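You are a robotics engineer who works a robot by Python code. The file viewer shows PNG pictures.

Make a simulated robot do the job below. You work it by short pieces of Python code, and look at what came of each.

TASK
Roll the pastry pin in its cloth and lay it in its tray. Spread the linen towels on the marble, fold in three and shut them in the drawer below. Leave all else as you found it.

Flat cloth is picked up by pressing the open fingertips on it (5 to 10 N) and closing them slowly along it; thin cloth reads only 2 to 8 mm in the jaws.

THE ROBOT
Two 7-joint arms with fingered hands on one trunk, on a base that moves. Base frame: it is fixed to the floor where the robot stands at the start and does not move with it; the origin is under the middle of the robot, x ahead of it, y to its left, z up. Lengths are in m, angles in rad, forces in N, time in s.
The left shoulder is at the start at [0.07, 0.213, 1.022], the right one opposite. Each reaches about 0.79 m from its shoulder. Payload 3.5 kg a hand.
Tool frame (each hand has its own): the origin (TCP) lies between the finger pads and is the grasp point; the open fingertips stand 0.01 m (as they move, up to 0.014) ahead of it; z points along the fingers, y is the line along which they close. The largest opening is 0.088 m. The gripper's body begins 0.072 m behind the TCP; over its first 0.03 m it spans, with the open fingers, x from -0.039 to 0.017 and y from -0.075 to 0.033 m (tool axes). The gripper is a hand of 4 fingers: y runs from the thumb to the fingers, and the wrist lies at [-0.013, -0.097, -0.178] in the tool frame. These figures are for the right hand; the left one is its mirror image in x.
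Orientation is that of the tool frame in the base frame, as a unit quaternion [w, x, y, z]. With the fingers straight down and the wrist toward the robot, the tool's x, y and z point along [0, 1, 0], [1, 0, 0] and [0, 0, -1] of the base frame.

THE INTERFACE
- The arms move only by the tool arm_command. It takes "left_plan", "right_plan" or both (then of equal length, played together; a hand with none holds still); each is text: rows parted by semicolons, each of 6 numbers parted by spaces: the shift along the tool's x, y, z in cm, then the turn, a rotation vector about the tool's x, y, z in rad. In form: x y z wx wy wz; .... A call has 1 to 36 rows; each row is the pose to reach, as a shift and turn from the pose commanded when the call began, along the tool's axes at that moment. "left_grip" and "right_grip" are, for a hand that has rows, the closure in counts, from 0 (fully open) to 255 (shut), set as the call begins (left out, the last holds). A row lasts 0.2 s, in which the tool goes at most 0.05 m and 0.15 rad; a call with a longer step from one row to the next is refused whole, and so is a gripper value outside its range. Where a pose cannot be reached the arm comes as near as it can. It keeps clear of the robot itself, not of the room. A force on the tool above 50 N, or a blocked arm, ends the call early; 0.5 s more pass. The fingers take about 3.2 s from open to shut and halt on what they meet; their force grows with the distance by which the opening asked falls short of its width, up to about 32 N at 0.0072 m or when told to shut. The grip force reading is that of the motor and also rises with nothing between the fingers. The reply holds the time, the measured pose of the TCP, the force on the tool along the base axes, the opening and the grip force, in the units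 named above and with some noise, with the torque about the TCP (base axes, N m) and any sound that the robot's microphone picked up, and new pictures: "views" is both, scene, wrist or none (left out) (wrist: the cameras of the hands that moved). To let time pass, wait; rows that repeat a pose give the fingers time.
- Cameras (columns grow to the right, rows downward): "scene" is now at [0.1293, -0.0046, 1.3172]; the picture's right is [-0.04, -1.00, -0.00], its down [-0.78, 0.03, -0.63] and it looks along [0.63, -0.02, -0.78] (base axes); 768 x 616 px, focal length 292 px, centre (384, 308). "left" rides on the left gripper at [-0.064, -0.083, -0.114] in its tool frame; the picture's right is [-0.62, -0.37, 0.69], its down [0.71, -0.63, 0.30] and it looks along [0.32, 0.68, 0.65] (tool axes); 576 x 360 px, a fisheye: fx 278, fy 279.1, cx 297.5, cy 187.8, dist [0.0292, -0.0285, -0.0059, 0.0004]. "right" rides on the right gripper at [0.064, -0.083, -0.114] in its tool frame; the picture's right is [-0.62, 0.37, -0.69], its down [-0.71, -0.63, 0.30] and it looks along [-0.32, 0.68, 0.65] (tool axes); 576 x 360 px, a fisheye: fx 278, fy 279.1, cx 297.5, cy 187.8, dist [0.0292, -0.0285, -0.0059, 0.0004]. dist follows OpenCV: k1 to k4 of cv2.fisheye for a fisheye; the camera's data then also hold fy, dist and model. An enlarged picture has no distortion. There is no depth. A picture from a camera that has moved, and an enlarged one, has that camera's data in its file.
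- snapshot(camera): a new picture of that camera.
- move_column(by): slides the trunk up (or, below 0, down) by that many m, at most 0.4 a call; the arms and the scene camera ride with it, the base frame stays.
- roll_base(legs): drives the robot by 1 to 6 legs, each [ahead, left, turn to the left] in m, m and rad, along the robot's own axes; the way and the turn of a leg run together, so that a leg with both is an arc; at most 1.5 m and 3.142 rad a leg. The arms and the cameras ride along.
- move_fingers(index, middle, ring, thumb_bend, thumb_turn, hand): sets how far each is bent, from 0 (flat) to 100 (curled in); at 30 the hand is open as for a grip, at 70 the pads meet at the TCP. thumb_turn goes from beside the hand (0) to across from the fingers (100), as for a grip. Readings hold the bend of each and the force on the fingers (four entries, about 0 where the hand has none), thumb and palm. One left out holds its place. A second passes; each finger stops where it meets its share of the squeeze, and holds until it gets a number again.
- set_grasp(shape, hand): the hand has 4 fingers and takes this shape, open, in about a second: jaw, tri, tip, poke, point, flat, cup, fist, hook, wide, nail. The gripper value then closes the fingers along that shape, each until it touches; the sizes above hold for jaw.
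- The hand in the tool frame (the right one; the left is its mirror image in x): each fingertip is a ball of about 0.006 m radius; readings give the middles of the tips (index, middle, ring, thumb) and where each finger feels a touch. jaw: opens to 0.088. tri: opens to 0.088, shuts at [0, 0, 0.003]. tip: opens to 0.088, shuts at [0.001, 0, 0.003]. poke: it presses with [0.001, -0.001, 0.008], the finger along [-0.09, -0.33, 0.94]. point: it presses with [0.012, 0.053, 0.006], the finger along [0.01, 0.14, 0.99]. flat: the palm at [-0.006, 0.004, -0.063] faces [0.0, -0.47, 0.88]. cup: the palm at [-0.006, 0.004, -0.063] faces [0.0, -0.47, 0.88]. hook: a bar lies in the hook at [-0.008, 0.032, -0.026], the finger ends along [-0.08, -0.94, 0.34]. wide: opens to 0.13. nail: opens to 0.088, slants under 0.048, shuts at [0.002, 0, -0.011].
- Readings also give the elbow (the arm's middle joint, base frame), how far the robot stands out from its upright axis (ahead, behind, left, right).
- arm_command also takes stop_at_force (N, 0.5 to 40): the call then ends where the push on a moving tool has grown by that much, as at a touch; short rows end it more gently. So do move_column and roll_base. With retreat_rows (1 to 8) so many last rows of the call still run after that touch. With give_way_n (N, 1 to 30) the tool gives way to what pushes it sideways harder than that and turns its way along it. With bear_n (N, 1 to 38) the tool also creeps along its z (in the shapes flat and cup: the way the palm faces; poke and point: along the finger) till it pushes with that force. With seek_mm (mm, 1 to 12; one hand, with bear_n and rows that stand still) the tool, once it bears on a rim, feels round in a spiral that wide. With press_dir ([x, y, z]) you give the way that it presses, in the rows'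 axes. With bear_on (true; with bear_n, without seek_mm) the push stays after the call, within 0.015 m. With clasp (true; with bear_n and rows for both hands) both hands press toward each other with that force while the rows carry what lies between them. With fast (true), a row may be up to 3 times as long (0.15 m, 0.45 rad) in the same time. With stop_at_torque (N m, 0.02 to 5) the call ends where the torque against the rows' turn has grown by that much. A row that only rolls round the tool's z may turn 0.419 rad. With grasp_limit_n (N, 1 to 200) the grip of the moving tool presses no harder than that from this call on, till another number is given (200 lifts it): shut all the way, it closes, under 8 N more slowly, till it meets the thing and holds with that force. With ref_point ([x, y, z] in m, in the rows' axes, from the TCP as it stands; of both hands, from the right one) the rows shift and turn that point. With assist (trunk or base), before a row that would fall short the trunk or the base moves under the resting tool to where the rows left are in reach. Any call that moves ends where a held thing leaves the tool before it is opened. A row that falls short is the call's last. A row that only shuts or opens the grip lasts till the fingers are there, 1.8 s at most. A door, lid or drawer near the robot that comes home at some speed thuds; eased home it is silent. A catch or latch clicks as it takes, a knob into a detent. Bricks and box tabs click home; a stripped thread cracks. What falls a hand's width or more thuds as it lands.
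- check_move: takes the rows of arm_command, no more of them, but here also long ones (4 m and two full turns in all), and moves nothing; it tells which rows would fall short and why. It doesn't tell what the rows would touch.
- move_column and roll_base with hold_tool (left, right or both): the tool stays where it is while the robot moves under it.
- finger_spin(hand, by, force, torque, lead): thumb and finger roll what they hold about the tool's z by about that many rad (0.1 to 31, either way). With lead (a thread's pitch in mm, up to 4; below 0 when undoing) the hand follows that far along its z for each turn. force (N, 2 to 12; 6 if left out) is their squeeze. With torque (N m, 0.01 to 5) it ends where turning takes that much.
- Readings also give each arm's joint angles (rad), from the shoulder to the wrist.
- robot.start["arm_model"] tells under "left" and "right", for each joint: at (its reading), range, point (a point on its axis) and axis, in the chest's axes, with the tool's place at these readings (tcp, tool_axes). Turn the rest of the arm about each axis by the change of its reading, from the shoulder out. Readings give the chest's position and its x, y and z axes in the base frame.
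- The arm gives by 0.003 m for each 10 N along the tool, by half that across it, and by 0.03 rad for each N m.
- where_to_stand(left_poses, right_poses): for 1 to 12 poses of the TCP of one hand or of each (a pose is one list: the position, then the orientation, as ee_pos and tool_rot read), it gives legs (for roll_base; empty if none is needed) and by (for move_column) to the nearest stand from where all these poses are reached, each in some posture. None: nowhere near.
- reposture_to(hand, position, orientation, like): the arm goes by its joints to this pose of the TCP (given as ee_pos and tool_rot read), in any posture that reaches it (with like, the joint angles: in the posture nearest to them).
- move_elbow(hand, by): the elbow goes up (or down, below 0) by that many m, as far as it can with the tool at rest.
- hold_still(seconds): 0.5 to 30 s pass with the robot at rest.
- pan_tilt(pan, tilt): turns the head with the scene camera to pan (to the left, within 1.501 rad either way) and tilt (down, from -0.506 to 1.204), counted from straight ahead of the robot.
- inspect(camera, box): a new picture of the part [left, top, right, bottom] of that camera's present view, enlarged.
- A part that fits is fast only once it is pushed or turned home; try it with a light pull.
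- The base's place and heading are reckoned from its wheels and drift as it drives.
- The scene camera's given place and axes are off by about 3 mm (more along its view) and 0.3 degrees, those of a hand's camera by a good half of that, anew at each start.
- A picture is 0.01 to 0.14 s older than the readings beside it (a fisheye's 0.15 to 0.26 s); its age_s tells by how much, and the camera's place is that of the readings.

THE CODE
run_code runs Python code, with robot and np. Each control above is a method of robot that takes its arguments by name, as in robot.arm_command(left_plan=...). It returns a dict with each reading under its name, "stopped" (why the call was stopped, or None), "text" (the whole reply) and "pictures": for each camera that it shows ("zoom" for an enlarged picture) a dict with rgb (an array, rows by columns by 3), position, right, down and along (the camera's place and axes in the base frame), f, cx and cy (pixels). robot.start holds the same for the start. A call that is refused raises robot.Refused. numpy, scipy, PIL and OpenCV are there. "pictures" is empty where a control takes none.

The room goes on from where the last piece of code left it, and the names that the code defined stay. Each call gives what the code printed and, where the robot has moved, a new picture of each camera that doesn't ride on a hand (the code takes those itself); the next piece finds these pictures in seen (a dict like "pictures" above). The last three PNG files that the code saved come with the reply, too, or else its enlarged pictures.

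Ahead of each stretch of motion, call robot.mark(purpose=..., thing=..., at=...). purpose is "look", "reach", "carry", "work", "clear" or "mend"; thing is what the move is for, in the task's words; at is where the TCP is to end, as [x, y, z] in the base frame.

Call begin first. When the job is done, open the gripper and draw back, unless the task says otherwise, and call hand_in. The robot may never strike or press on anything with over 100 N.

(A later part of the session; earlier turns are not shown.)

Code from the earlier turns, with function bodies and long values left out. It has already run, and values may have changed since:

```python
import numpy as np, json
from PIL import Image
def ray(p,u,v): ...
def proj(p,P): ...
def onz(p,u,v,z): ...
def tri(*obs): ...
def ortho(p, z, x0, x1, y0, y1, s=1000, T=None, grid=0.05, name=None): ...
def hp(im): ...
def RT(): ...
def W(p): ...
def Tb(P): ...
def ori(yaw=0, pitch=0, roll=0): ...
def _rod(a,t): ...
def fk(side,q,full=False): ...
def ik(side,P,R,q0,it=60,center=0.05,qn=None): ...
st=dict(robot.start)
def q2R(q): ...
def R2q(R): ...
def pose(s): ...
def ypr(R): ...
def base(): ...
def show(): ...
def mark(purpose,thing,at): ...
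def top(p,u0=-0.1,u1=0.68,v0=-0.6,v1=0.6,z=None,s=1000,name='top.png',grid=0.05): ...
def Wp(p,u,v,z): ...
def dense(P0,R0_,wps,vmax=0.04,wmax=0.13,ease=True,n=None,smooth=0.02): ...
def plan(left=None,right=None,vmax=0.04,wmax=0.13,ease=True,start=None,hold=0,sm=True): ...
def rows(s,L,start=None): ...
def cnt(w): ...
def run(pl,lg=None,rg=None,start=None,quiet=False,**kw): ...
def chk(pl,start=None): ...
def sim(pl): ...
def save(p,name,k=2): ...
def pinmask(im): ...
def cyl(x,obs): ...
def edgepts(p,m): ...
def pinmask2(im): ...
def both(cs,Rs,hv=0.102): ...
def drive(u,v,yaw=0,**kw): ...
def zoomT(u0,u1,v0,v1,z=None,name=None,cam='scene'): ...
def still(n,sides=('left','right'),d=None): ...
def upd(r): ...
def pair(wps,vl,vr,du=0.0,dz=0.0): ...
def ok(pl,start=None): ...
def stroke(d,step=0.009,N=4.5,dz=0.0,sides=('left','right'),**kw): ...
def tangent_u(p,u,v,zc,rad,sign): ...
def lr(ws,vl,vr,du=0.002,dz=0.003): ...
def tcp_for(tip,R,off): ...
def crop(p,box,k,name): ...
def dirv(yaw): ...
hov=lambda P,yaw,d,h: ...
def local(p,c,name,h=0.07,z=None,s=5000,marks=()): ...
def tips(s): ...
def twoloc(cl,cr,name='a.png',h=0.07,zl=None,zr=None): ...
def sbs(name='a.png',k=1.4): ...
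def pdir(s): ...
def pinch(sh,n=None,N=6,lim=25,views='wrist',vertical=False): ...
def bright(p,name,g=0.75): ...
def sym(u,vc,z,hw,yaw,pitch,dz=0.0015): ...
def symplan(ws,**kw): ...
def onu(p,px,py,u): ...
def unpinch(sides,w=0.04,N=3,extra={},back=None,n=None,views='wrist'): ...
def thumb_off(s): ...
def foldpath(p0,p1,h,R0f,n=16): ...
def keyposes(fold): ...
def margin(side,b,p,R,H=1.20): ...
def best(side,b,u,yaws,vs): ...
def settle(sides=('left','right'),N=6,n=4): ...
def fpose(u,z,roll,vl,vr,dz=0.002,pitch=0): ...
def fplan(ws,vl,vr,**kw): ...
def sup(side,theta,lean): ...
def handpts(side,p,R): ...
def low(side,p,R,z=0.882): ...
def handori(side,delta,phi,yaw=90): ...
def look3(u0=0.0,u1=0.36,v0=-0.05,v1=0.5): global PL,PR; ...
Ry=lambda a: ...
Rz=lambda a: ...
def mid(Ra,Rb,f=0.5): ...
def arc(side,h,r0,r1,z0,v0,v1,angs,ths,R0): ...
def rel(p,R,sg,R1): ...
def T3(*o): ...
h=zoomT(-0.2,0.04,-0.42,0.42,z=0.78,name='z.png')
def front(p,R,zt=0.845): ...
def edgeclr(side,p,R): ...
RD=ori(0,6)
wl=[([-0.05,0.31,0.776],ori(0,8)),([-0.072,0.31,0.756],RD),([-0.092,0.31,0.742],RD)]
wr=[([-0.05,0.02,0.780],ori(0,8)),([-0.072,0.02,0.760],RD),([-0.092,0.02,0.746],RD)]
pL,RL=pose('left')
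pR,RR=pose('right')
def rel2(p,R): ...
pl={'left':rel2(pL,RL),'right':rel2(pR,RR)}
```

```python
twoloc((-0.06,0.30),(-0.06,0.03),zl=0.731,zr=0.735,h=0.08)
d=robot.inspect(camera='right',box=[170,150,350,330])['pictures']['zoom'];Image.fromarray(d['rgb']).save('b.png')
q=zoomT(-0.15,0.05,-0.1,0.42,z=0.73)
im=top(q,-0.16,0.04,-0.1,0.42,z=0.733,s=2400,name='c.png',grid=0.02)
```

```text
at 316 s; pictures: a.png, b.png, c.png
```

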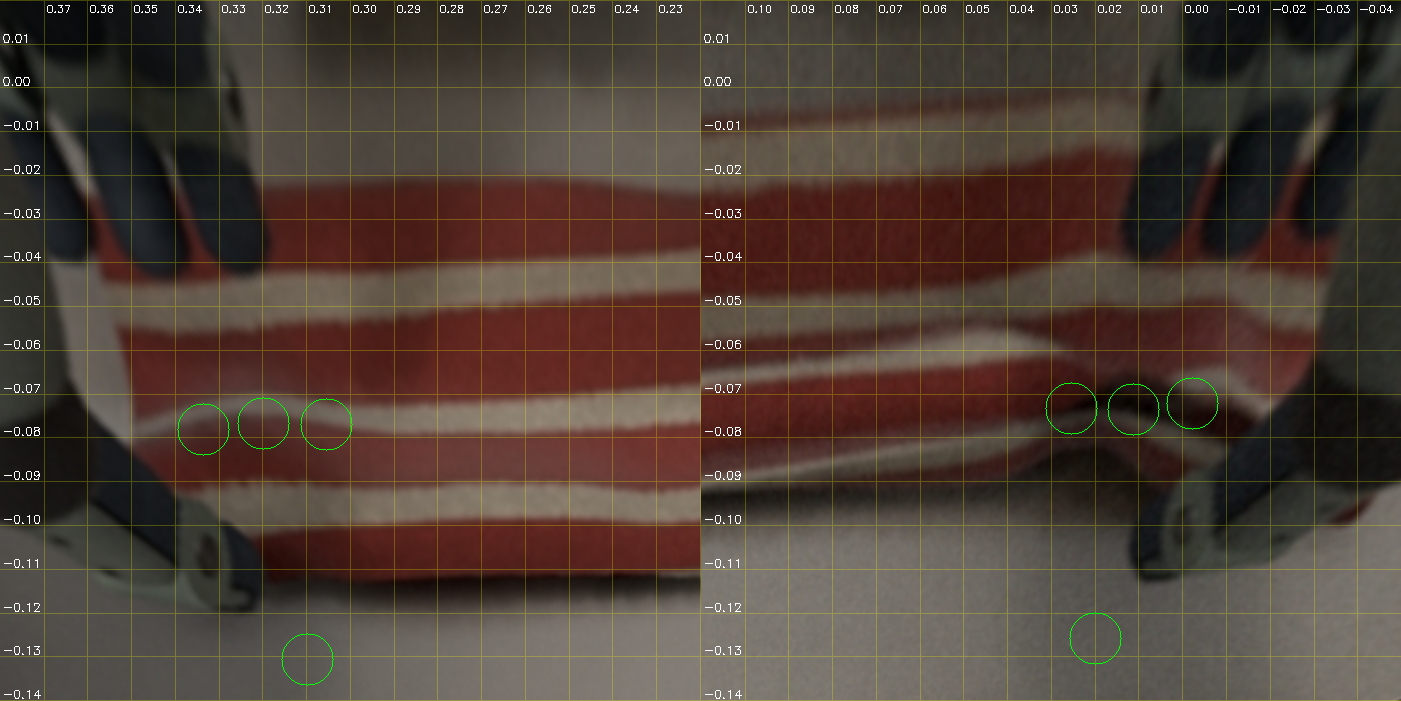

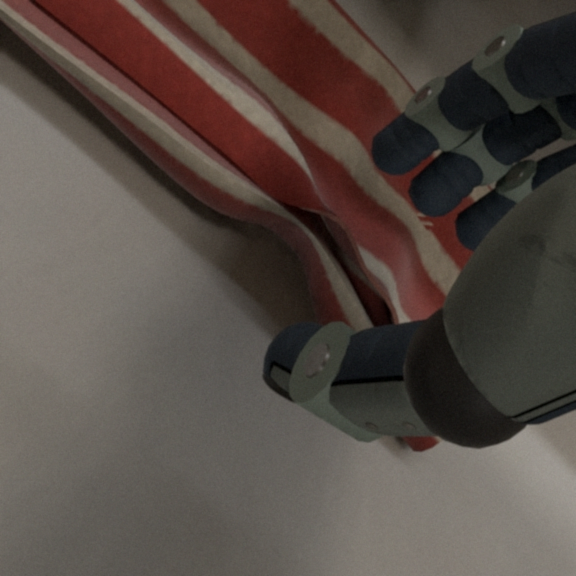

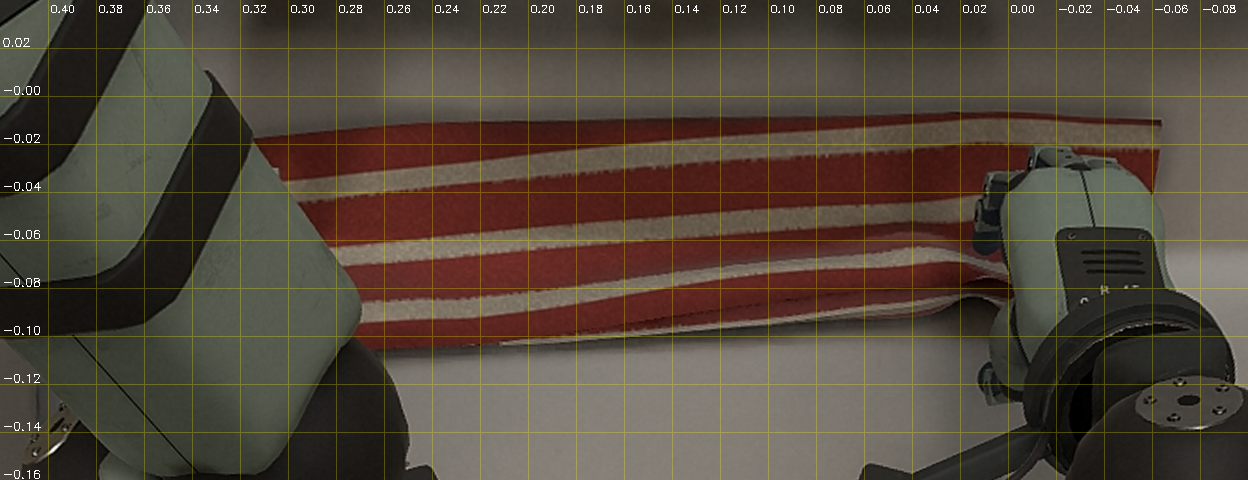

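```python
mark('work','red linen towel',[-0.104,0.028,0.738])
RPt=ori(0,-2)
pl=plan(right=[([-0.094,0.028,0.756],RPt),([-0.100,0.028,0.744],RPt),([-0.105,0.028,0.734],RPt)],vmax=0.007)
r=run(pl,stop_at_force=3.5)
d=robot.inspect(camera='right',box=[150,130,370,350])['pictures']['zoom'];Image.fromarray(d['rgb']).save('b.png')
```

```text
t 318.1 stopped stopped in row 8 (right hand): the force on the tool changed by as much as was asked; the commanded pose now lies on the row's line, as far along as the tool got base [-0.4742  0.2155 -0.004 ] chest z 1.2002
  left [-0.1035  0.3105  0.769 ] [ 0.2  6.1 -0. ] F [-0.1  0.5 -0.5] open 0.0401 gf 0.1 ff [0.1, 0.0, 0.1, 0.0, 0.1, 0.0] q [ 1.52 -0.15  0.56  2.06  1.28  1.07  0.91]
  right [-0.1025  0.0284  0.7384] [ 0.2 -1.7  0.3] F [-0.  -0.7  1.6] open 0.0399 gf 0.0 ff [0.0, 0.0, 0.0, 0.0, 0.0, 0.0] q [ 1.28  0.83  0.82  2.08  0.09  1.06 -1.01]
  off right [0.0025 0.0004 0.0044]
at 318 s; pictures: scene, b.png
```

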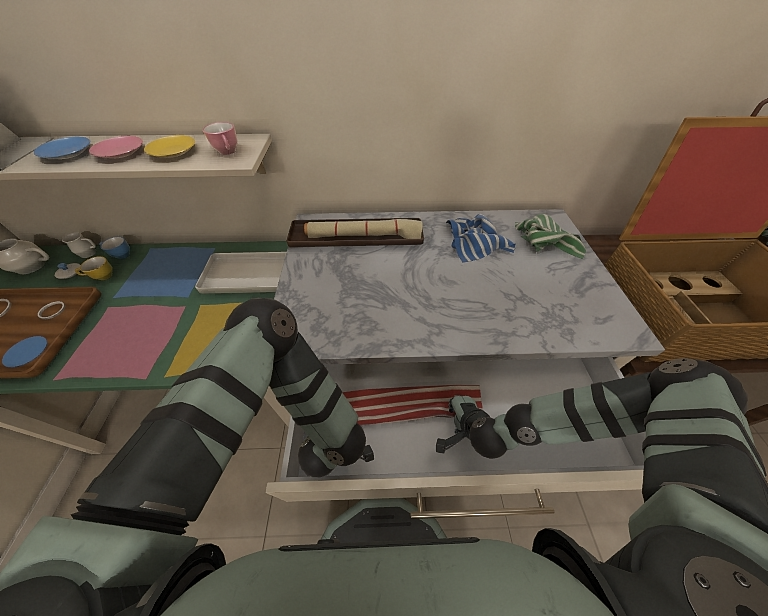

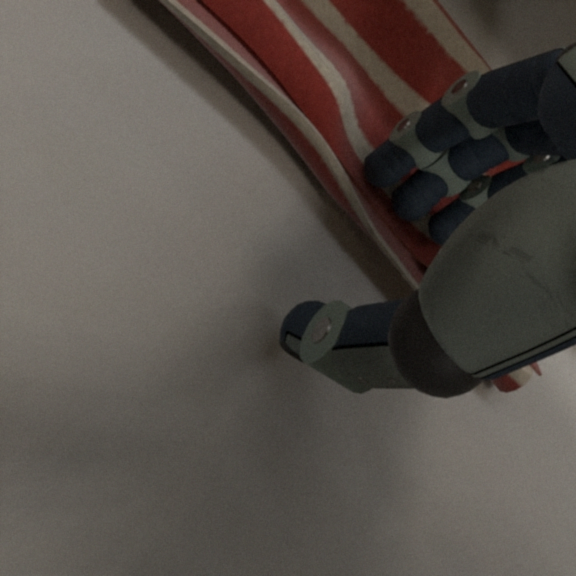

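```python
B=(-0.474,0.2155,0)
for v in(-0.08,-0.12):
  for yw in(30,50,70,90):
    for ro in(0,15,25):
        R=Ry(-ro)@ori(yw,0)
        o=[margin('right',B,[u,v,z],R) for u,z in((-0.26,0.88),(-0.34,0.86),(-0.335,0.765),(-0.2,0.765),(-0.05,0.765))]
        print(v,yw,ro,[float(round(x[0],2)) for x in o],o[2][1].round(2))
```

```text
-0.08 30 0 [-0.37, -0.28, 0.24, 0.34, 0.69] [ 1.57  1.52 -0.28  2.28 -0.85  0.19 -2.49]
-0.08 30 15 [-0.2, 0.03, 0.1, 0.35, 0.54] [ 0.41  1.32  0.6   2.12 -1.37  0.03 -2.64]
-0.08 30 25 [0.01, 0.11, -0.05, 0.19, 0.33] [-0.03  1.26  1.02  1.98 -1.47 -0.11 -2.68]
-0.08 50 0 [0.0, -0.06, 0.28, 0.43, 0.82] [ 1.74  1.29 -0.48  2.23 -0.8   0.06 -2.54]
-0.08 50 15 [0.0, 0.05, 0.13, 0.44, 0.63] [ 1.52  1.68 -0.17  2.16 -0.73 -0.14 -2.87]
-0.08 50 25 [0.04, -0.06, 0.13, 0.33, 0.45] [ 0.5   1.32  0.5   2.01 -1.33 -0.16 -2.87]
-0.08 70 0 [0.08, 0.03, 0.32, 0.51, 0.91] [ 1.77  1.11 -0.48  2.19 -0.69 -0.05 -2.62]
-0.08 70 15 [0.04, -0.08, 0.05, 0.48, 0.72] [ 1.58  1.31 -0.39  2.15 -0.88 -0.11 -2.95]
-0.08 70 25 [0.04, -0.37, -0.29, 0.32, 0.56] [ 1.52  1.6  -0.2   2.11 -0.74 -0.25 -3.  ]
-0.08 90 0 [0.15, 0.07, 0.27, 0.59, 0.93] [ 1.75  0.92 -0.46  2.16 -0.62 -0.14 -2.73]
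-0.08 90 15 [0.07, -0.3, -0.08, 0.41, 0.79] [ 1.56  0.99 -0.48  2.17 -0.94 -0.07 -3.  ]
-0.08 90 25 [-0.14, -0.68, -0.36, 0.2, 0.66] [ 1.29  0.96 -0.42  2.12 -1.27 -0.04 -3.  ]
-0.12 30 0 [0.02, 0.04, 0.33, 0.42, 0.77] [ 1.87  1.42 -0.66  2.18 -0.94  0.1  -2.35]
-0.12 30 15 [0.06, 0.08, 0.4, 0.41, 0.55] [ 1.58  1.81 -0.24  2.07 -0.86 -0.17 -2.6 ]
-0.12 30 25 [0.09, -0.15, -0.1, 0.23, 0.36] [ 0.01  1.32  0.97  1.88 -1.47 -0.15 -2.53]
-0.12 50 0 [0.12, 0.11, 0.39, 0.52, 0.87] [ 1.92  1.28 -0.67  2.13 -0.81 -0.06 -2.45]
-0.12 50 15 [0.12, 0.18, 0.3, 0.5, 0.62] [ 1.74  1.51 -0.53  2.04 -0.96 -0.2  -2.7 ]
-0.12 50 25 [0.17, 0.11, 0.13, 0.37, 0.45] [ 1.65  1.78 -0.3   1.97 -0.84 -0.38 -2.87]
-0.12 70 0 [0.2, 0.16, 0.42, 0.61, 0.88] [ 1.88  1.14 -0.61  2.09 -0.69 -0.19 -2.58]
-0.12 70 15 [0.17, 0.08, 0.14, 0.57, 0.7] [ 1.78  1.32 -0.59  2.05 -0.88 -0.23 -2.86]
-0.12 70 25 [0.16, -0.12, -0.04, 0.38, 0.55] [ 1.67  1.49 -0.46  1.99 -0.92 -0.33 -3.  ]
-0.12 90 0 [0.27, 0.18, 0.28, 0.68, 0.9] [ 1.81  0.95 -0.55  2.06 -0.63 -0.27 -2.72]
-0.12 90 15 [0.19, -0.17, 0.0, 0.43, 0.76] [ 1.69  1.07 -0.58  2.07 -0.88 -0.21 -3.  ]
-0.12 90 25 [-0.02, -0.47, -0.23, 0.25, 0.63] [ 1.41  1.06 -0.5   2.02 -1.19 -0.17 -3.  ]
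at 318 s; pictures: none, as the robot has not moved
```

```python
RP=Ry(-8)@ori(55,0)
pL,RL=pose('left');pR,RR=pose('right')
wr=[(pR+[0,-0.003,0.05],ori(8,0)),([-0.125,-0.04,0.875],ori(35,0)),([-0.24,-0.115,0.893],ori(55,0)),([-0.368,-0.12,0.875],ori(55,0)),([-0.368,-0.115,0.768],RP)]
wl=[(pL+[0.002,0.003,0.05],ori(-8,4)),([-0.095,0.33,0.90],ori(-25,2)),([-0.07,0.34,0.95],ori(-35,2)),([-0.03,0.35,0.98],ori(-40,2)),([0.0,0.35,0.99],ori(-40,2))]
pl=plan(left=wl,right=wr,vmax=0.032)
def barclr(p,R,ub=-0.30):
    P=list(handpts('right',p,R).values())+[(p+R@np.array(t),0.007) for t in([-0.023,0.02,0],[-0.009,0.02,0.003],[0.005,0.02,0.003],[0,-0.02,0.003],[-0.024,0.03,-0.018],[-0.025,0.035,-0.035])]
    return round(float(min(np.hypot(c[0]-ub,c[2]-0.777)-r-0.006 for c,r in P)),3),round(float(min(np.hypot(max(0,c[0]+0.248,-0.268-c[0]),max(0,c[2]-0.843))-r for c,r in P)),3)
print([barclr(*x) for x in pl['right']])
sim(pl);ok(pl)
```

```text
[(0.124, 0.05), (0.138, 0.06), (0.151, 0.074), (0.161, 0.089), (0.166, 0.097), (0.166, 0.097), (0.151, 0.078), (0.135, 0.058), (0.122, 0.044), (0.111, 0.038), (0.101, 0.037), (0.093, 0.033), (0.089, 0.038), (0.089, 0.056), (0.078, 0.064), (0.053, 0.058), (0.032, 0.056), (0.025, 0.057), (0.024, 0.058)]
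left maxerr 0.0 minmargin 0.07 q end [ 2.13  0.85  0.91  2.13  0.6   0.15 -1.06] elbow [-0.2112  0.6357  1.2981]
right maxerr 0.0 minmargin 0.07 q end [ 0.67  1.74  0.71  2.12 -0.55 -0.24 -2.81] elbow [-0.4388 -0.2902  1.211 ]
19 rows: every row is in reach
at 318 s; pictures: scene
```

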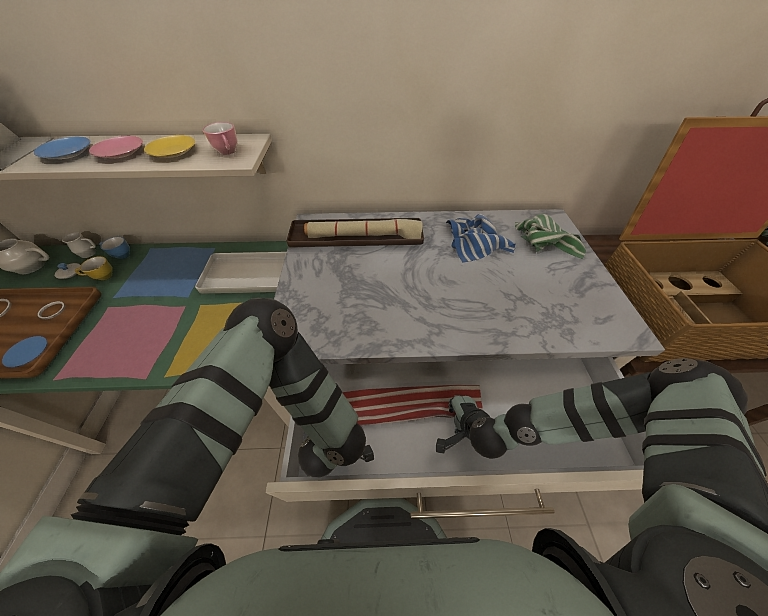

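```python
mark('reach','drawer',[-0.368,-0.115,0.768])
r=run(pl,rg=0.028,lg=0.03)
q=zoomT(-0.2,0.05,-0.12,0.42,z=0.73,name='z.png')
im=top(q,-0.16,0.04,-0.1,0.42,z=0.731,s=2400,name='c.png',grid=0.02)
PR=robot.snapshot(camera='right')['pictures']['right'];Image.fromarray(PR['rgb']).resize((1152,720)).save('w.png')
```

```text
t 323.0 stopped None base [-0.4742  0.2155 -0.004 ] chest z 1.2006
  left [0.0012 0.3504 0.9907] [-40.   2.  -0.] F [-0.   0.4 -0.5] open 0.0292 gf 0.0 ff [0.0, 0.0, 0.0, 0.0, 0.1, 0.0] q [ 2.45  0.5   0.33  2.14  0.07  0.11 -0.9 ]
  right [-0.3685 -0.1151  0.7696] [54.5  4.1 -6.3] F [-0.3 -0.5  0.2] open 0.0287 gf 0.1 ff [0.0, 0.0, 0.0, 0.1, 0.1, 0.0] q [ 1.42  2.21  0.49  2.14  0.19 -0.25 -3.  ]
at 323 s; pictures: scene, z.png, c.png, w.png
```

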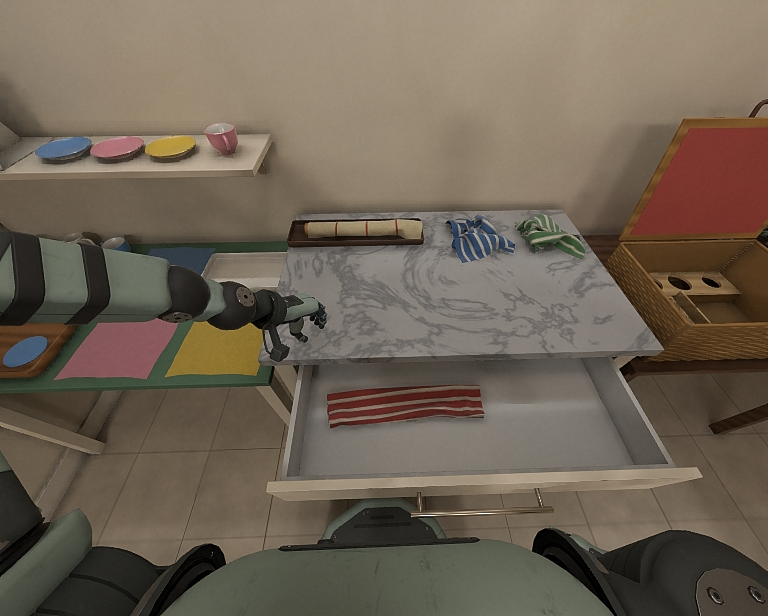

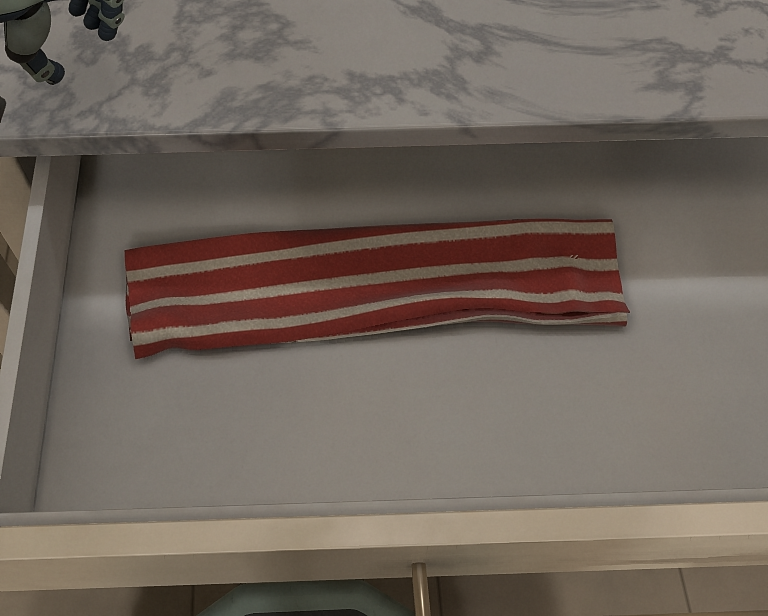

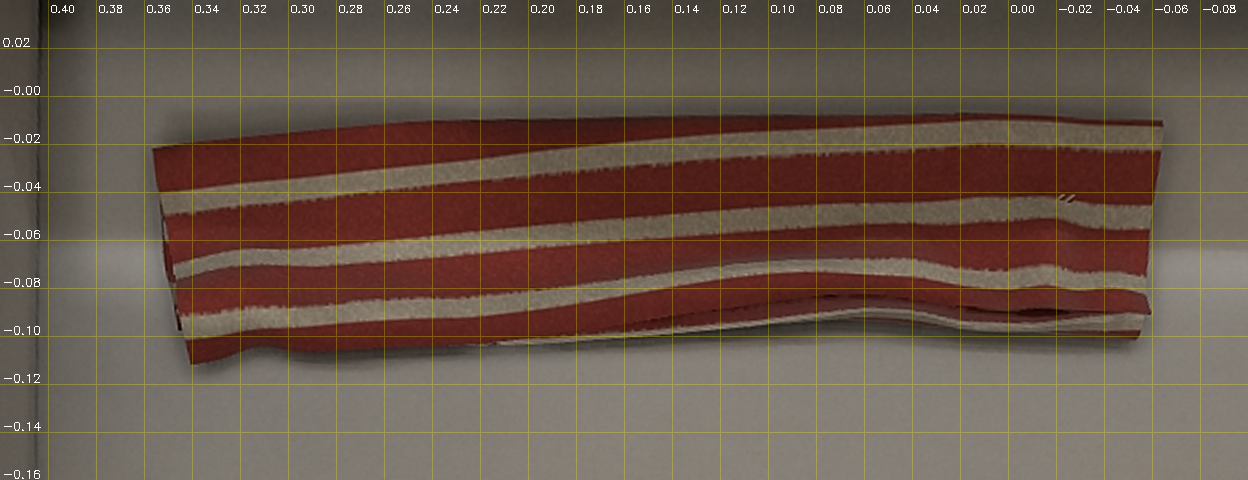

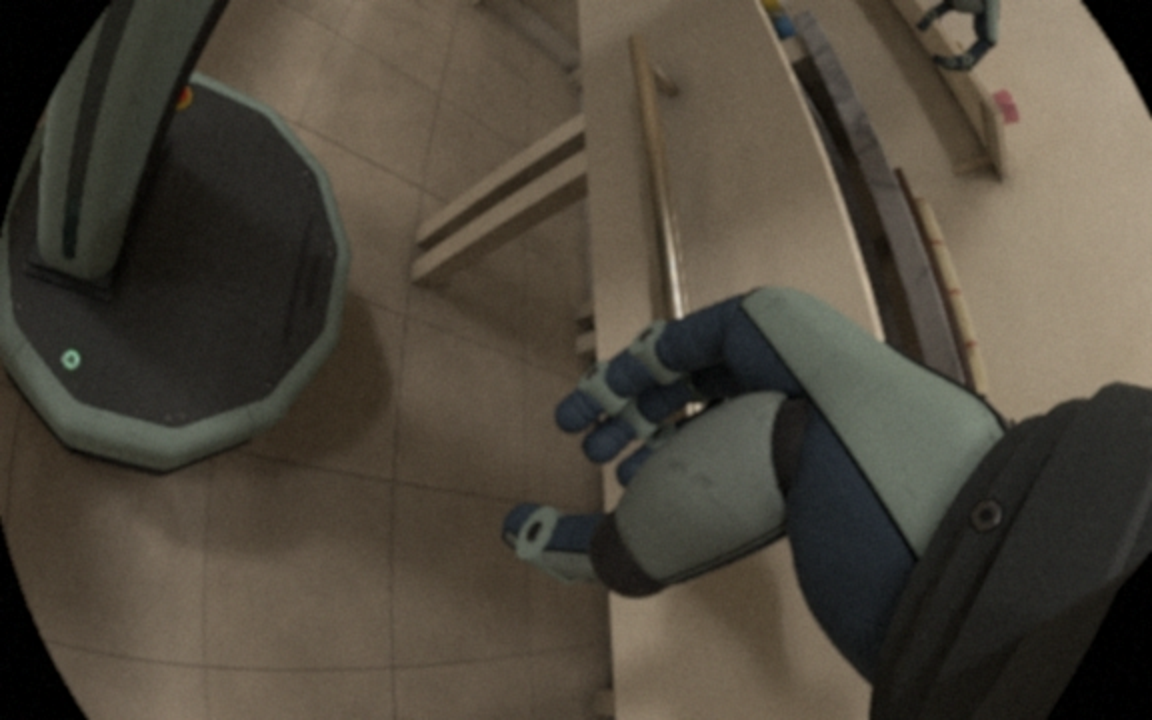

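```python
RP2=Ry(-16)@ori(55,0)
mark('work','drawer',[-0.058,-0.112,0.768])
p,R=pose('right')
L=[(np.array([u,-0.114,0.768]),mid(R,RP2,min(1,max(0,(u+0.32)/0.2)))) for u in(-0.356,-0.346,-0.338,-0.33,-0.318,-0.30,-0.278,-0.255,-0.232,-0.209,-0.186,-0.163,-0.142,-0.123,-0.107,-0.095,-0.088)]
pl={'right':L};sim(pl)
if ok(pl):
    r=run(pl)
    p,R=pose('right')
    r=run({'right':[(p+[0.004*(i+1),0,0],R) for i in range(12)]},stop_at_force=8)
    print([l for l in r['text'].split('\n') if 'sound' in l])
q=zoomT(-0.1,0.05,-0.3,0.45,z=0.77,name='z.png')
```

```text
right maxerr 0.0 minmargin 0.12 q end [ 1.04  1.42  1.15  1.81 -0.08 -0.13 -2.39] elbow [-0.3481 -0.2835  1.155 ]
17 rows: every row is in reach
t 326.8 stopped None base [-0.4742  0.2155 -0.004 ] chest z 1.2006
  left [0.0002 0.3501 0.9904] [-40.   2.  -0.] F [-0.   0.4 -0.4] open 0.0292 gf 0.1 ff [0.1, 0.0, 0.0, 0.0, 0.0, 0.0] q [ 2.46  0.5   0.33  2.15  0.08  0.11 -0.9 ]
  right [-0.0903 -0.1134  0.768 ] [ 53.8   9.5 -12.7] F [-4.7 -2.  -1. ] open 0.0292 gf 0.0 ff [0.0, 0.1, 4.7, 0.0, 0.0, 0.0] q [ 2.8   1.9  -0.27  1.82  0.38 -0.1  -2.62]
t 329.3 stopped None base [-0.4742  0.2155 -0.004 ] chest z 1.2001
  left [0.0002 0.3504 0.9905] [-40.   2.  -0.] F [-0.2  0.4 -0.5] open 0.0292 gf 0.0 ff [0.0, 0.0, 0.1, 0.1, 0.0, 0.0] q [ 2.46  0.5   0.33  2.15  0.08  0.11 -0.9 ]
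  right [-0.0556 -0.1135  0.7689] [ 54.    9.5 -12.9] F [-3.2 -0.   1.3] open 0.0292 gf 0.1 ff [0.0, 0.0, 3.4, 0.1, 0.0, 0.0] q [ 2.95  2.22  0.01  1.68  0.85  0.01 -2.83]
  off right [-0.0134 -0.0001  0.0009]
[]
at 329 s; pictures: scene, z.png
```

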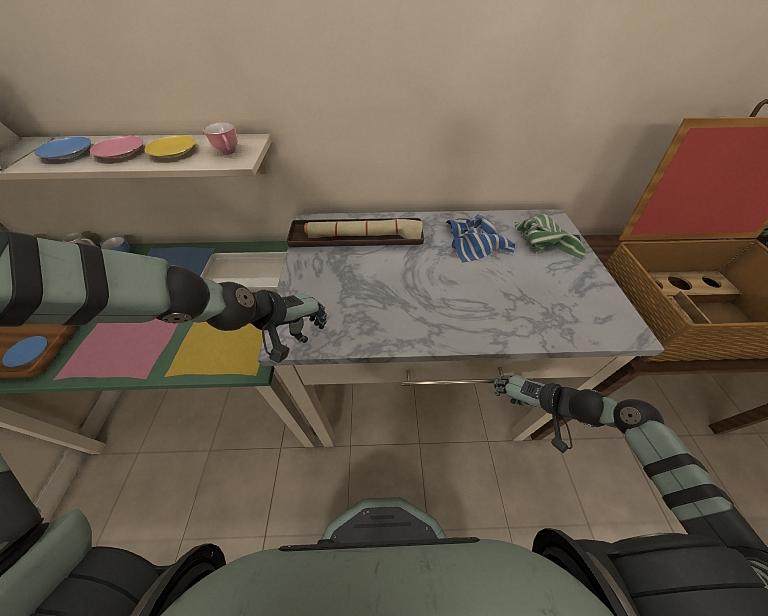

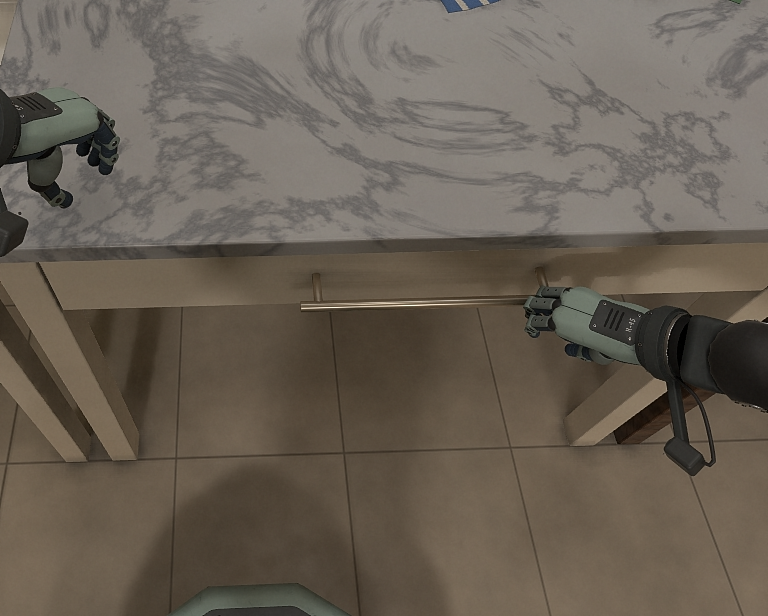

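```python
print(r['text'][:500])
print(Wp(q,301,307,0.781).round(4),Wp(q,316,276,0.779).round(4),'closed before:',Wp(h if False else q,301,307,0.781).round(3)*0+[-0.023,0.154,0.781])
a=robot.inspect(camera='scene',box=[270,345,350,405])['pictures']['zoom'];Image.fromarray(a['rgb']).save('a.png')
print([Wp(q,x,y,0.879).round(3) for x,y in((100,247),(700,231))])
```

```text
t: 329.3
left_ee_pos: [0.5629, 0.0652, 0.9905]
left_tool_rot: [0.017, 0.954, 0.299, 0.005]
left_ft_force: [-0.1, 0.4, -0.5]
left_torque: [-0.07, -0.01, -0.01]
left_opening: 0.0292
left_grasp_force: 0.0
left_shape: jaw
left_bend: [56.0, 56.0, 56.0, 56.0, 100.0]
left_finger forces: [0.0, 0.0, 0.1, 0.1, 0.0, 0.0]
left_fingertips: [[-0.0051, 0.0213, 0.0047], [0.0086, 0.0204, 0.0026], [0.0228, 0.0213, 0.0011], [-0.0001, -0.0222, 0.0023]]
left_joint angles: [2.457, 0.497, 0.326, 2.152, 0.075, 0.11, -0
[-0.0213  0.1542  0.781 ] [0.0154 0.1346 0.779 ] closed before: [-0.023  0.154  0.781]
[array([0.005, 0.354, 0.879]), array([-0.001, -0.241,  0.879])]
at 329 s; pictures: a.png
```

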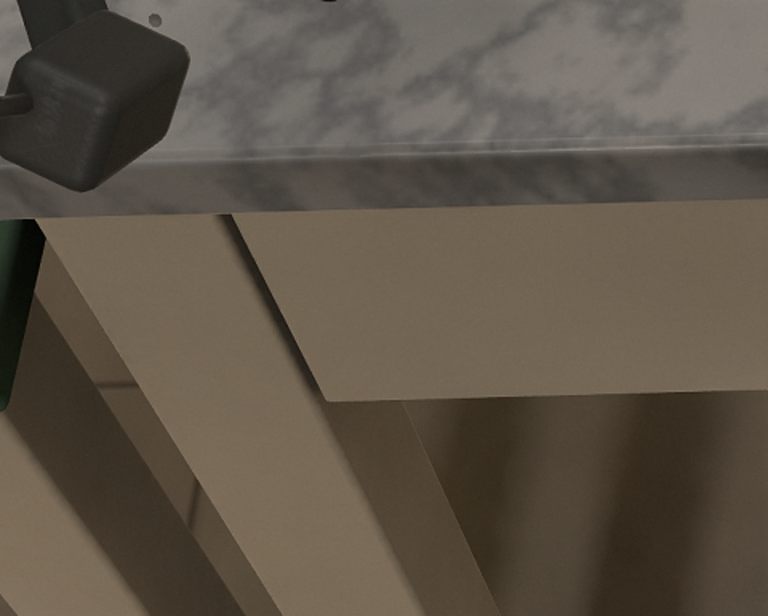

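```python
p,R=pose('right')
pl=plan(right=[(p+[-0.035,0,0.01],R),([-0.10,-0.09,0.87],Ry(-8)@ori(50,3)),([-0.075,-0.05,0.96],ori(45,3)),([0.0,0.0,1.0],ori(40,2))],vmax=0.035)
sim(pl);ok(pl)
print(st['right_elbow'],Tb(np.array(st['right_elbow'])))
```

```text
right maxerr 0.0 minmargin 0.1 q end [ 2.1   1.14  1.01  2.08  0.74 -0.   -1.32] elbow [-0.2698 -0.2537  1.2617]
11 rows: every row is in reach
[0.016, -0.389, 1.019] [-0.4086 -0.2312  1.019 ]
at 329 s; pictures: scene
```

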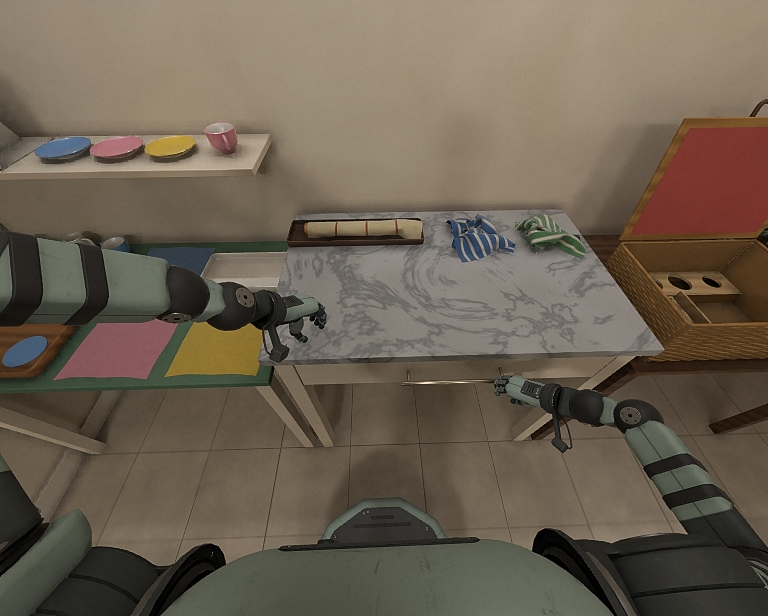

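```python
mark('clear','drawer',[0.0,0.02,1.0])
pl=plan(right=[(p+[-0.045,0,0.01],R),([-0.11,-0.09,0.87],Ry(-8)@ori(50,3)),([-0.085,-0.04,0.96],ori(45,3)),([-0.01,0.02,1.0],ori(40,2))],vmax=0.035)
r=run(pl)
mark('reach','blue linen towel',[0.2,0.03,0.99])
drive(-0.28,-0.10,0);show()
q=zoomT(0.28,0.58,-0.5,0.05,name='z.png')
im=top(q,0.28,0.58,-0.5,0.05,z=0.885,s=2400,name='c.png',grid=0.02)
```

```text
t 332.2 stopped None base [-0.4742  0.2155 -0.004 ] chest z 1.1995
  left [0.0005 0.3507 0.9903] [-40.   2.  -0.] F [-0.1  0.3 -0.4] open 0.0292 gf 0.0 ff [0.1, 0.0, 0.0, 0.0, 0.0, 0.1] q [ 2.46  0.5   0.33  2.16  0.08  0.11 -0.9 ]
  right [-0.0089  0.0202  1.0004] [40.2  2.1 -0.1] F [ 0.  -0.5  0. ] open 0.0292 gf 0.0 ff [0.0, 0.1, 0.0, 0.1, 0.0, 0.0] q [ 2.42  0.96  0.57  2.17  0.48  0.02 -1.18]
t 335.1 stopped None base [-0.2764 -0.1038  0.    ] chest z 1.1995
  left [0.1969 0.0343 0.9902] [-39.8   2.   -0. ] F [-0.5  0.6 -0.4] open 0.0292 gf 0.0 ff [0.0, 0.1, 0.0, 0.0, 0.1, 0.0] q [ 2.46  0.5   0.33  2.16  0.08  0.11 -0.9 ]
  right [ 0.1891 -0.2964  0.9998] [40.5  2.1 -0.1] F [-0.3 -0.2  0.4] open 0.0292 gf 0.0 ff [0.0, 0.0, 0.0, 0.1, 0.0, 0.0] q [ 2.42  0.96  0.57  2.17  0.48  0.02 -1.18]
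at 335 s; pictures: scene, z.png, c.png
```

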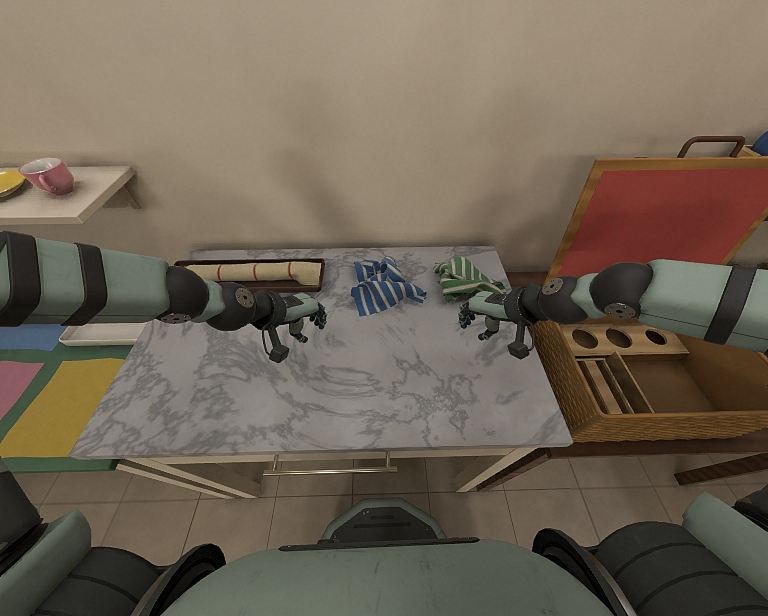

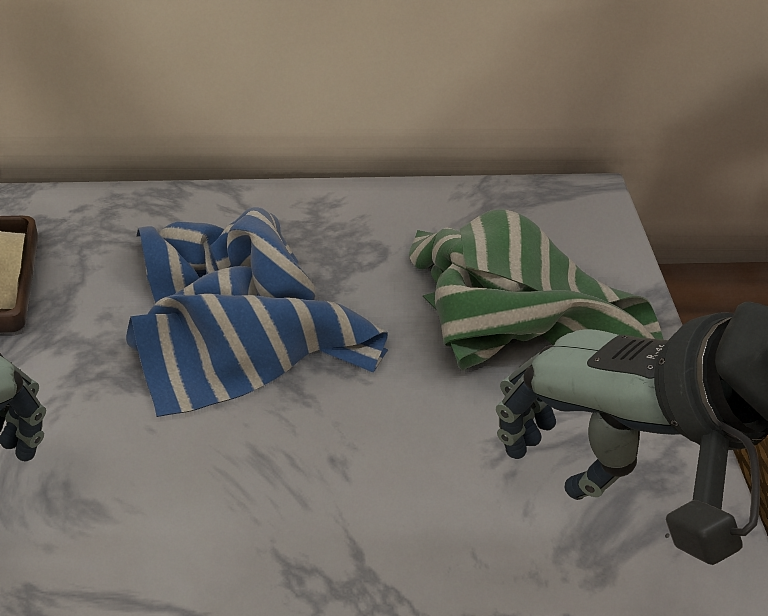

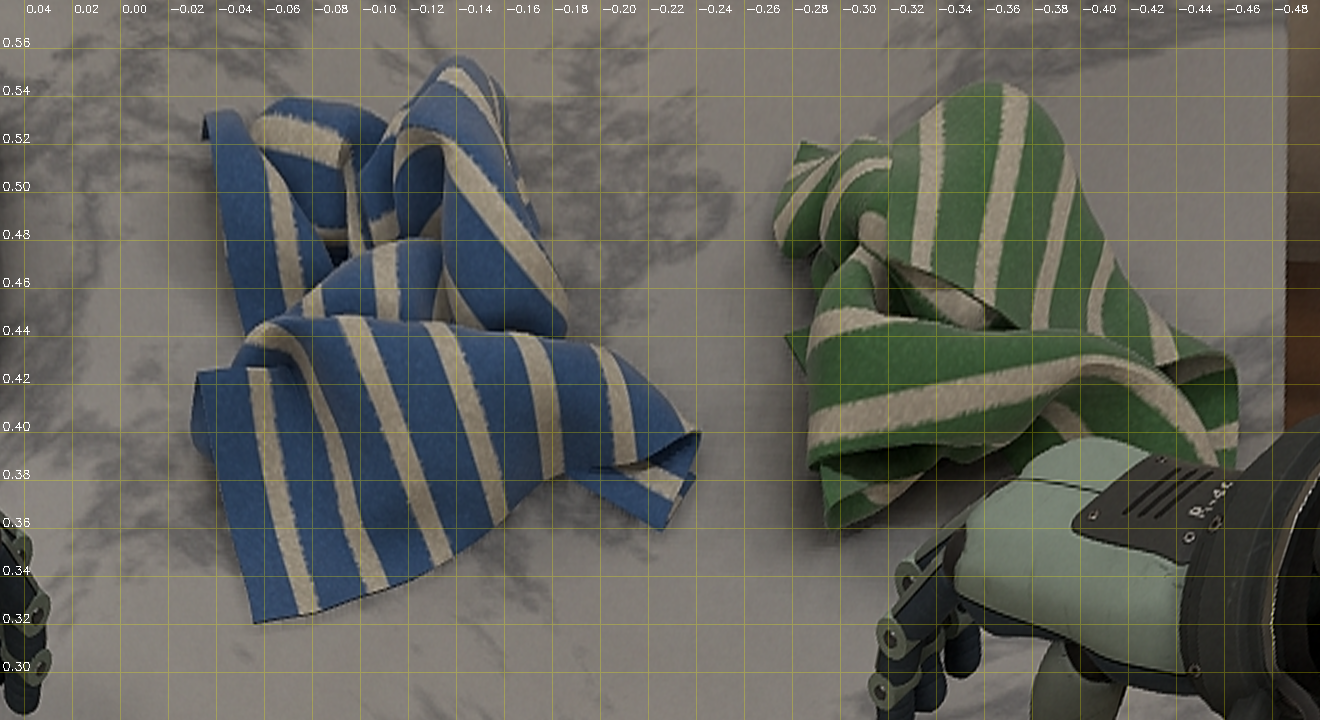

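```python
a=robot.inspect(camera='scene',box=[390,275,440,315])['pictures']['zoom'];Image.fromarray(a['rgb']).save('a.png')
PL=robot.snapshot(camera='left')['pictures']['left'];PR=robot.snapshot(camera='right')['pictures']['right']
def wz(cam,c,hw=40):
    P=PL if cam=='left' else PR;x,y=proj(P,W([c]))[0]
    return robot.inspect(camera=cam,box=[int(max(0,x-hw)),int(max(0,y-hw)),int(min(575,x+hw)),int(min(359,y+hw))])['pictures']['zoom']
c=wz('left',[0.38,-0.17,0.89],45);d=wz('right',[0.38,-0.2,0.89],45)
Image.fromarray(np.hstack([c['rgb'],d['rgb']])).save('b.png')
```

```text
at 335 s; pictures: a.png, b.png
```

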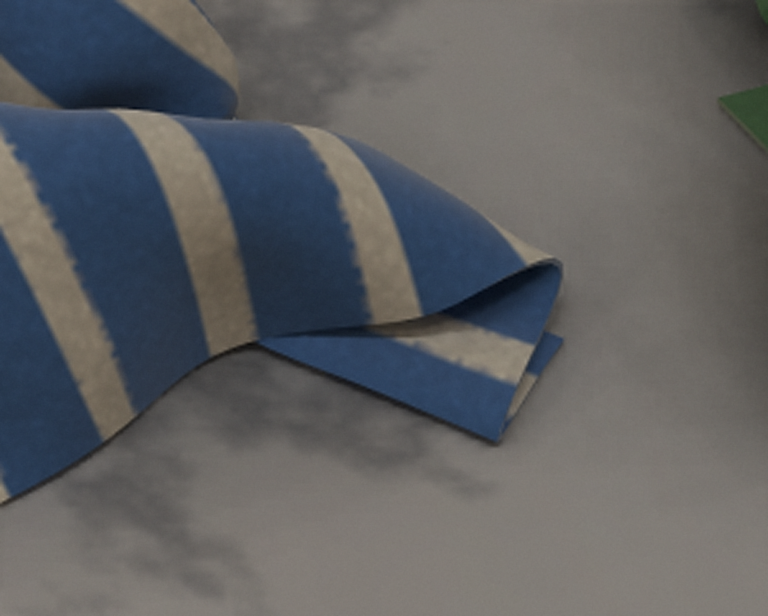

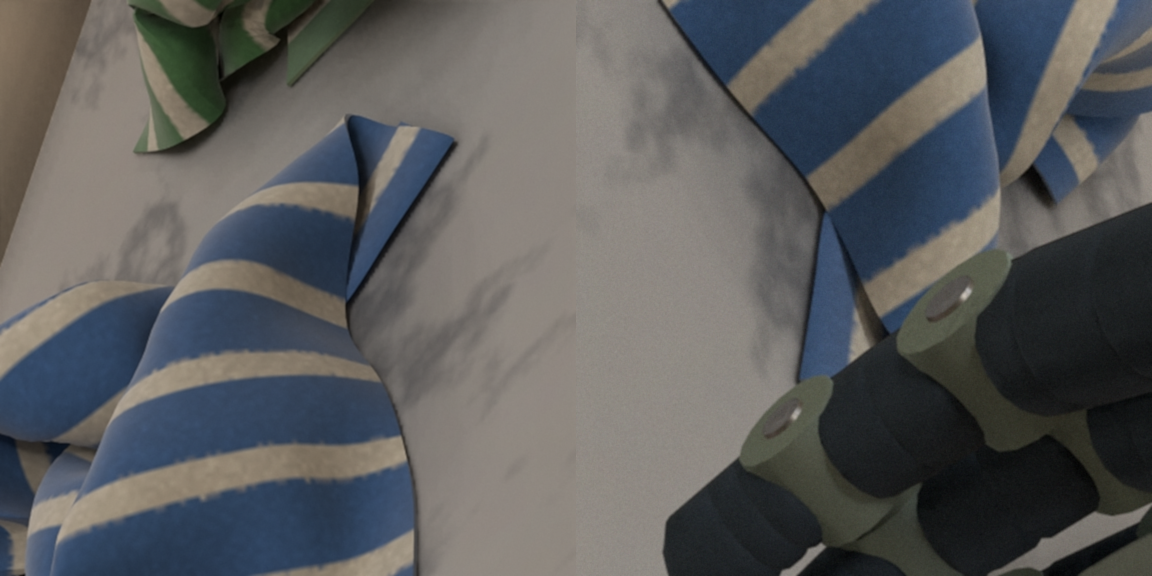

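```python
B=(-0.276,-0.104,0)
for yw in(-15,-22,-30): print(yw,round(float(margin('left',B,[0.355,-0.072,0.888],ori(yw,1))[0]),2),round(float(margin('left',B,[0.22,0.07,0.9],ori(yw,1))[0]),2))
RA=ori(-22,1)
pl=plan(left=[([0.29,-0.035,0.965],ori(-30,1)),([0.350,-0.070,0.925],RA),([0.353,-0.071,0.91],RA)],vmax=0.03)
sim(pl)
mark('reach','blue linen towel',[0.355,-0.072,0.888])
if ok(pl): r=run(pl,lg=0.03)
PL=robot.snapshot(camera='left')['pictures']['left']
local(PL,(0.35,-0.07),'a.png',0.06,0.878,s=6000,marks=tips('left'));print(tips('left'))
```

```text
-15 0.34 0.45
-22 0.38 0.47
-30 0.41 0.51
left maxerr 0.0 minmargin 0.42 q end [ 1.86  0.1   0.73  1.29  0.43  0.05 -0.62] elbow [0.0852 0.1233 1.2618]
9 rows: every row is in reach
t 337.5 stopped None base [-0.2764 -0.1038  0.    ] chest z 1.1995
  left [ 0.3532 -0.0714  0.9099] [-22.1   0.9   0.2] F [-0.3  0.3 -0.4] open 0.0292 gf 0.1 ff [0.0, 0.0, 0.0, 0.0, 0.0, 0.0] q [ 1.95 -0.    0.52  1.33  0.26  0.01 -0.44]
  right [ 0.1888 -0.2967  0.9998] [40.5  2.1 -0.1] F [-0.1  0.1  0.1] open 0.0292 gf 0.0 ff [0.1, 0.1, 0.0, 0.0, 0.0, 0.1] q [ 2.42  0.96  0.57  2.17  0.48  0.02 -1.18]
[[ 0.3711 -0.0841  0.9055]
 [ 0.3754 -0.0711  0.9076]
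 [ 0.3816 -0.0583  0.9092]
 [ 0.3327 -0.0631  0.9073]]
at 337 s; pictures: scene, a.png
```

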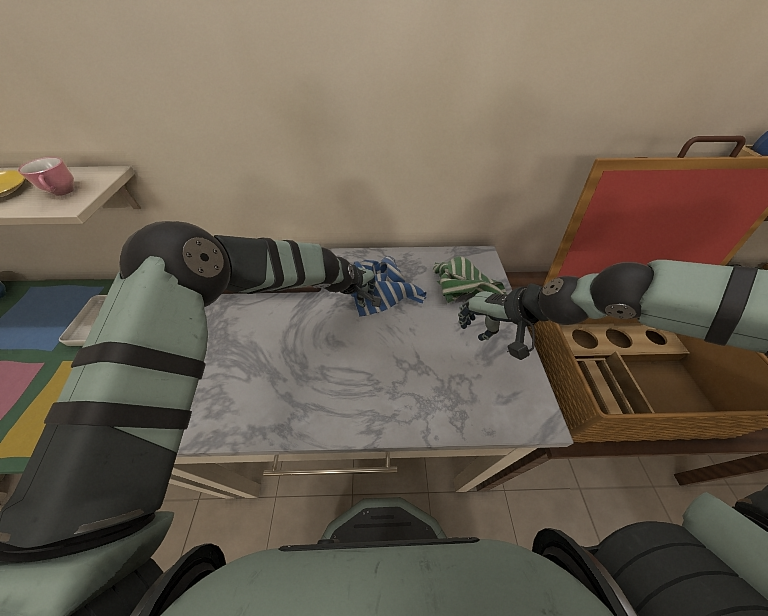

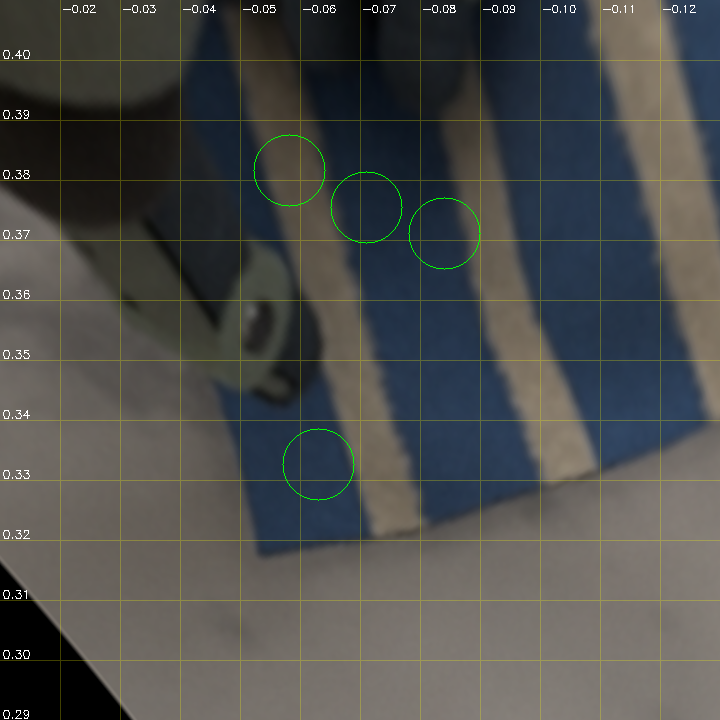

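```python
pl=plan(left=[([0.351,-0.071,0.899],RA),([0.351,-0.071,0.890],RA)],vmax=0.01)
r=run(pl,quiet=True);settle(('left',),N=6)
pinch({'left':0.006},N=6,lim=22)
if st['left_grasp_force']>15:
    mark('work','blue linen towel',[0.225,0.075,0.91])
    p,R=pose('left')
    pl=plan(left=[(p+[-0.01,0.008,0.02],R),([0.29,0.0,0.915],ori(-30,5)),([0.225,0.075,0.91],ori(-40,8))],vmax=0.02)
    if ok(pl): r=run(pl)
q=zoomT(0.18,0.56,-0.3,0.12,name='z.png')
im=top(q,0.18,0.56,-0.3,0.12,z=0.882,s=2400,name='c.png',grid=0.02)
```

```text
t 339.9 stopped None base [-0.2764 -0.1038  0.    ] chest z 1.1996
  left [ 0.3514 -0.072   0.8873] [-21.6   1.1  -0.2] F [-1.3  0.5  6.8] open 0.027 gf 0.1 ff [0.1, 0.1, 0.1, 0.0, 0.0, 0.1] q [ 1.89 -0.01  0.5   1.3   0.25  0.04 -0.44]
  right [ 0.1882 -0.2968  1.    ] [40.5  2.2 -0.2] F [ 0.  -0.5 -0.1] open 0.0292 gf 0.1 ff [0.1, 0.1, 0.0, 0.1, 0.0, 0.0] q [ 2.42  0.96  0.57  2.17  0.47  0.02 -1.18]
t 341.9 stopped None base [-0.2764 -0.1038  0.    ] chest z 1.1995
  left [ 0.3567 -0.0736  0.886 ] [-21.6   1.2  -0.2] F [-0.   1.6  5.7] open 0.0 gf 22.0 ff [0.1, 0.1, 0.0, 0.0, 0.0, 0.0] q [ 1.87 -0.02  0.5   1.26  0.24  0.03 -0.44]
  right [ 0.1886 -0.2967  1.    ] [40.5  2.2 -0.2] F [ 0.1 -0.4  0.2] open 0.0292 gf 0.0 ff [0.0, 0.0, 0.0, 0.0, 0.0, 0.0] q [ 2.42  0.96  0.57  2.17  0.48  0.02 -1.18]
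13 rows: every row is in reach
t 344.9 stopped None base [-0.2764 -0.1038  0.    ] chest z 1.1995
  left [0.2253 0.077  0.9075] [-40.    7.8   0.1] F [-0.2  0.5 -0.5] open 0.0 gf 3.2 ff [0.0, 0.0, 0.1, 0.1, 0.0, 0.0] q [ 2.18  0.53  0.13  1.98 -0.3   0.19 -1.16]
  right [ 0.1887 -0.2956  0.9999] [40.5  2.1 -0.1] F [-0.2 -0.1  0.1] open 0.0292 gf 0.0 ff [0.0, 0.0, 0.0, 0.0, 0.1, 0.0] q [ 2.42  0.96  0.57  2.17  0.48  0.02 -1.18]
  off left [ 0.0003  0.002  -0.0025]
at 345 s; pictures: scene, z.png, c.png
```

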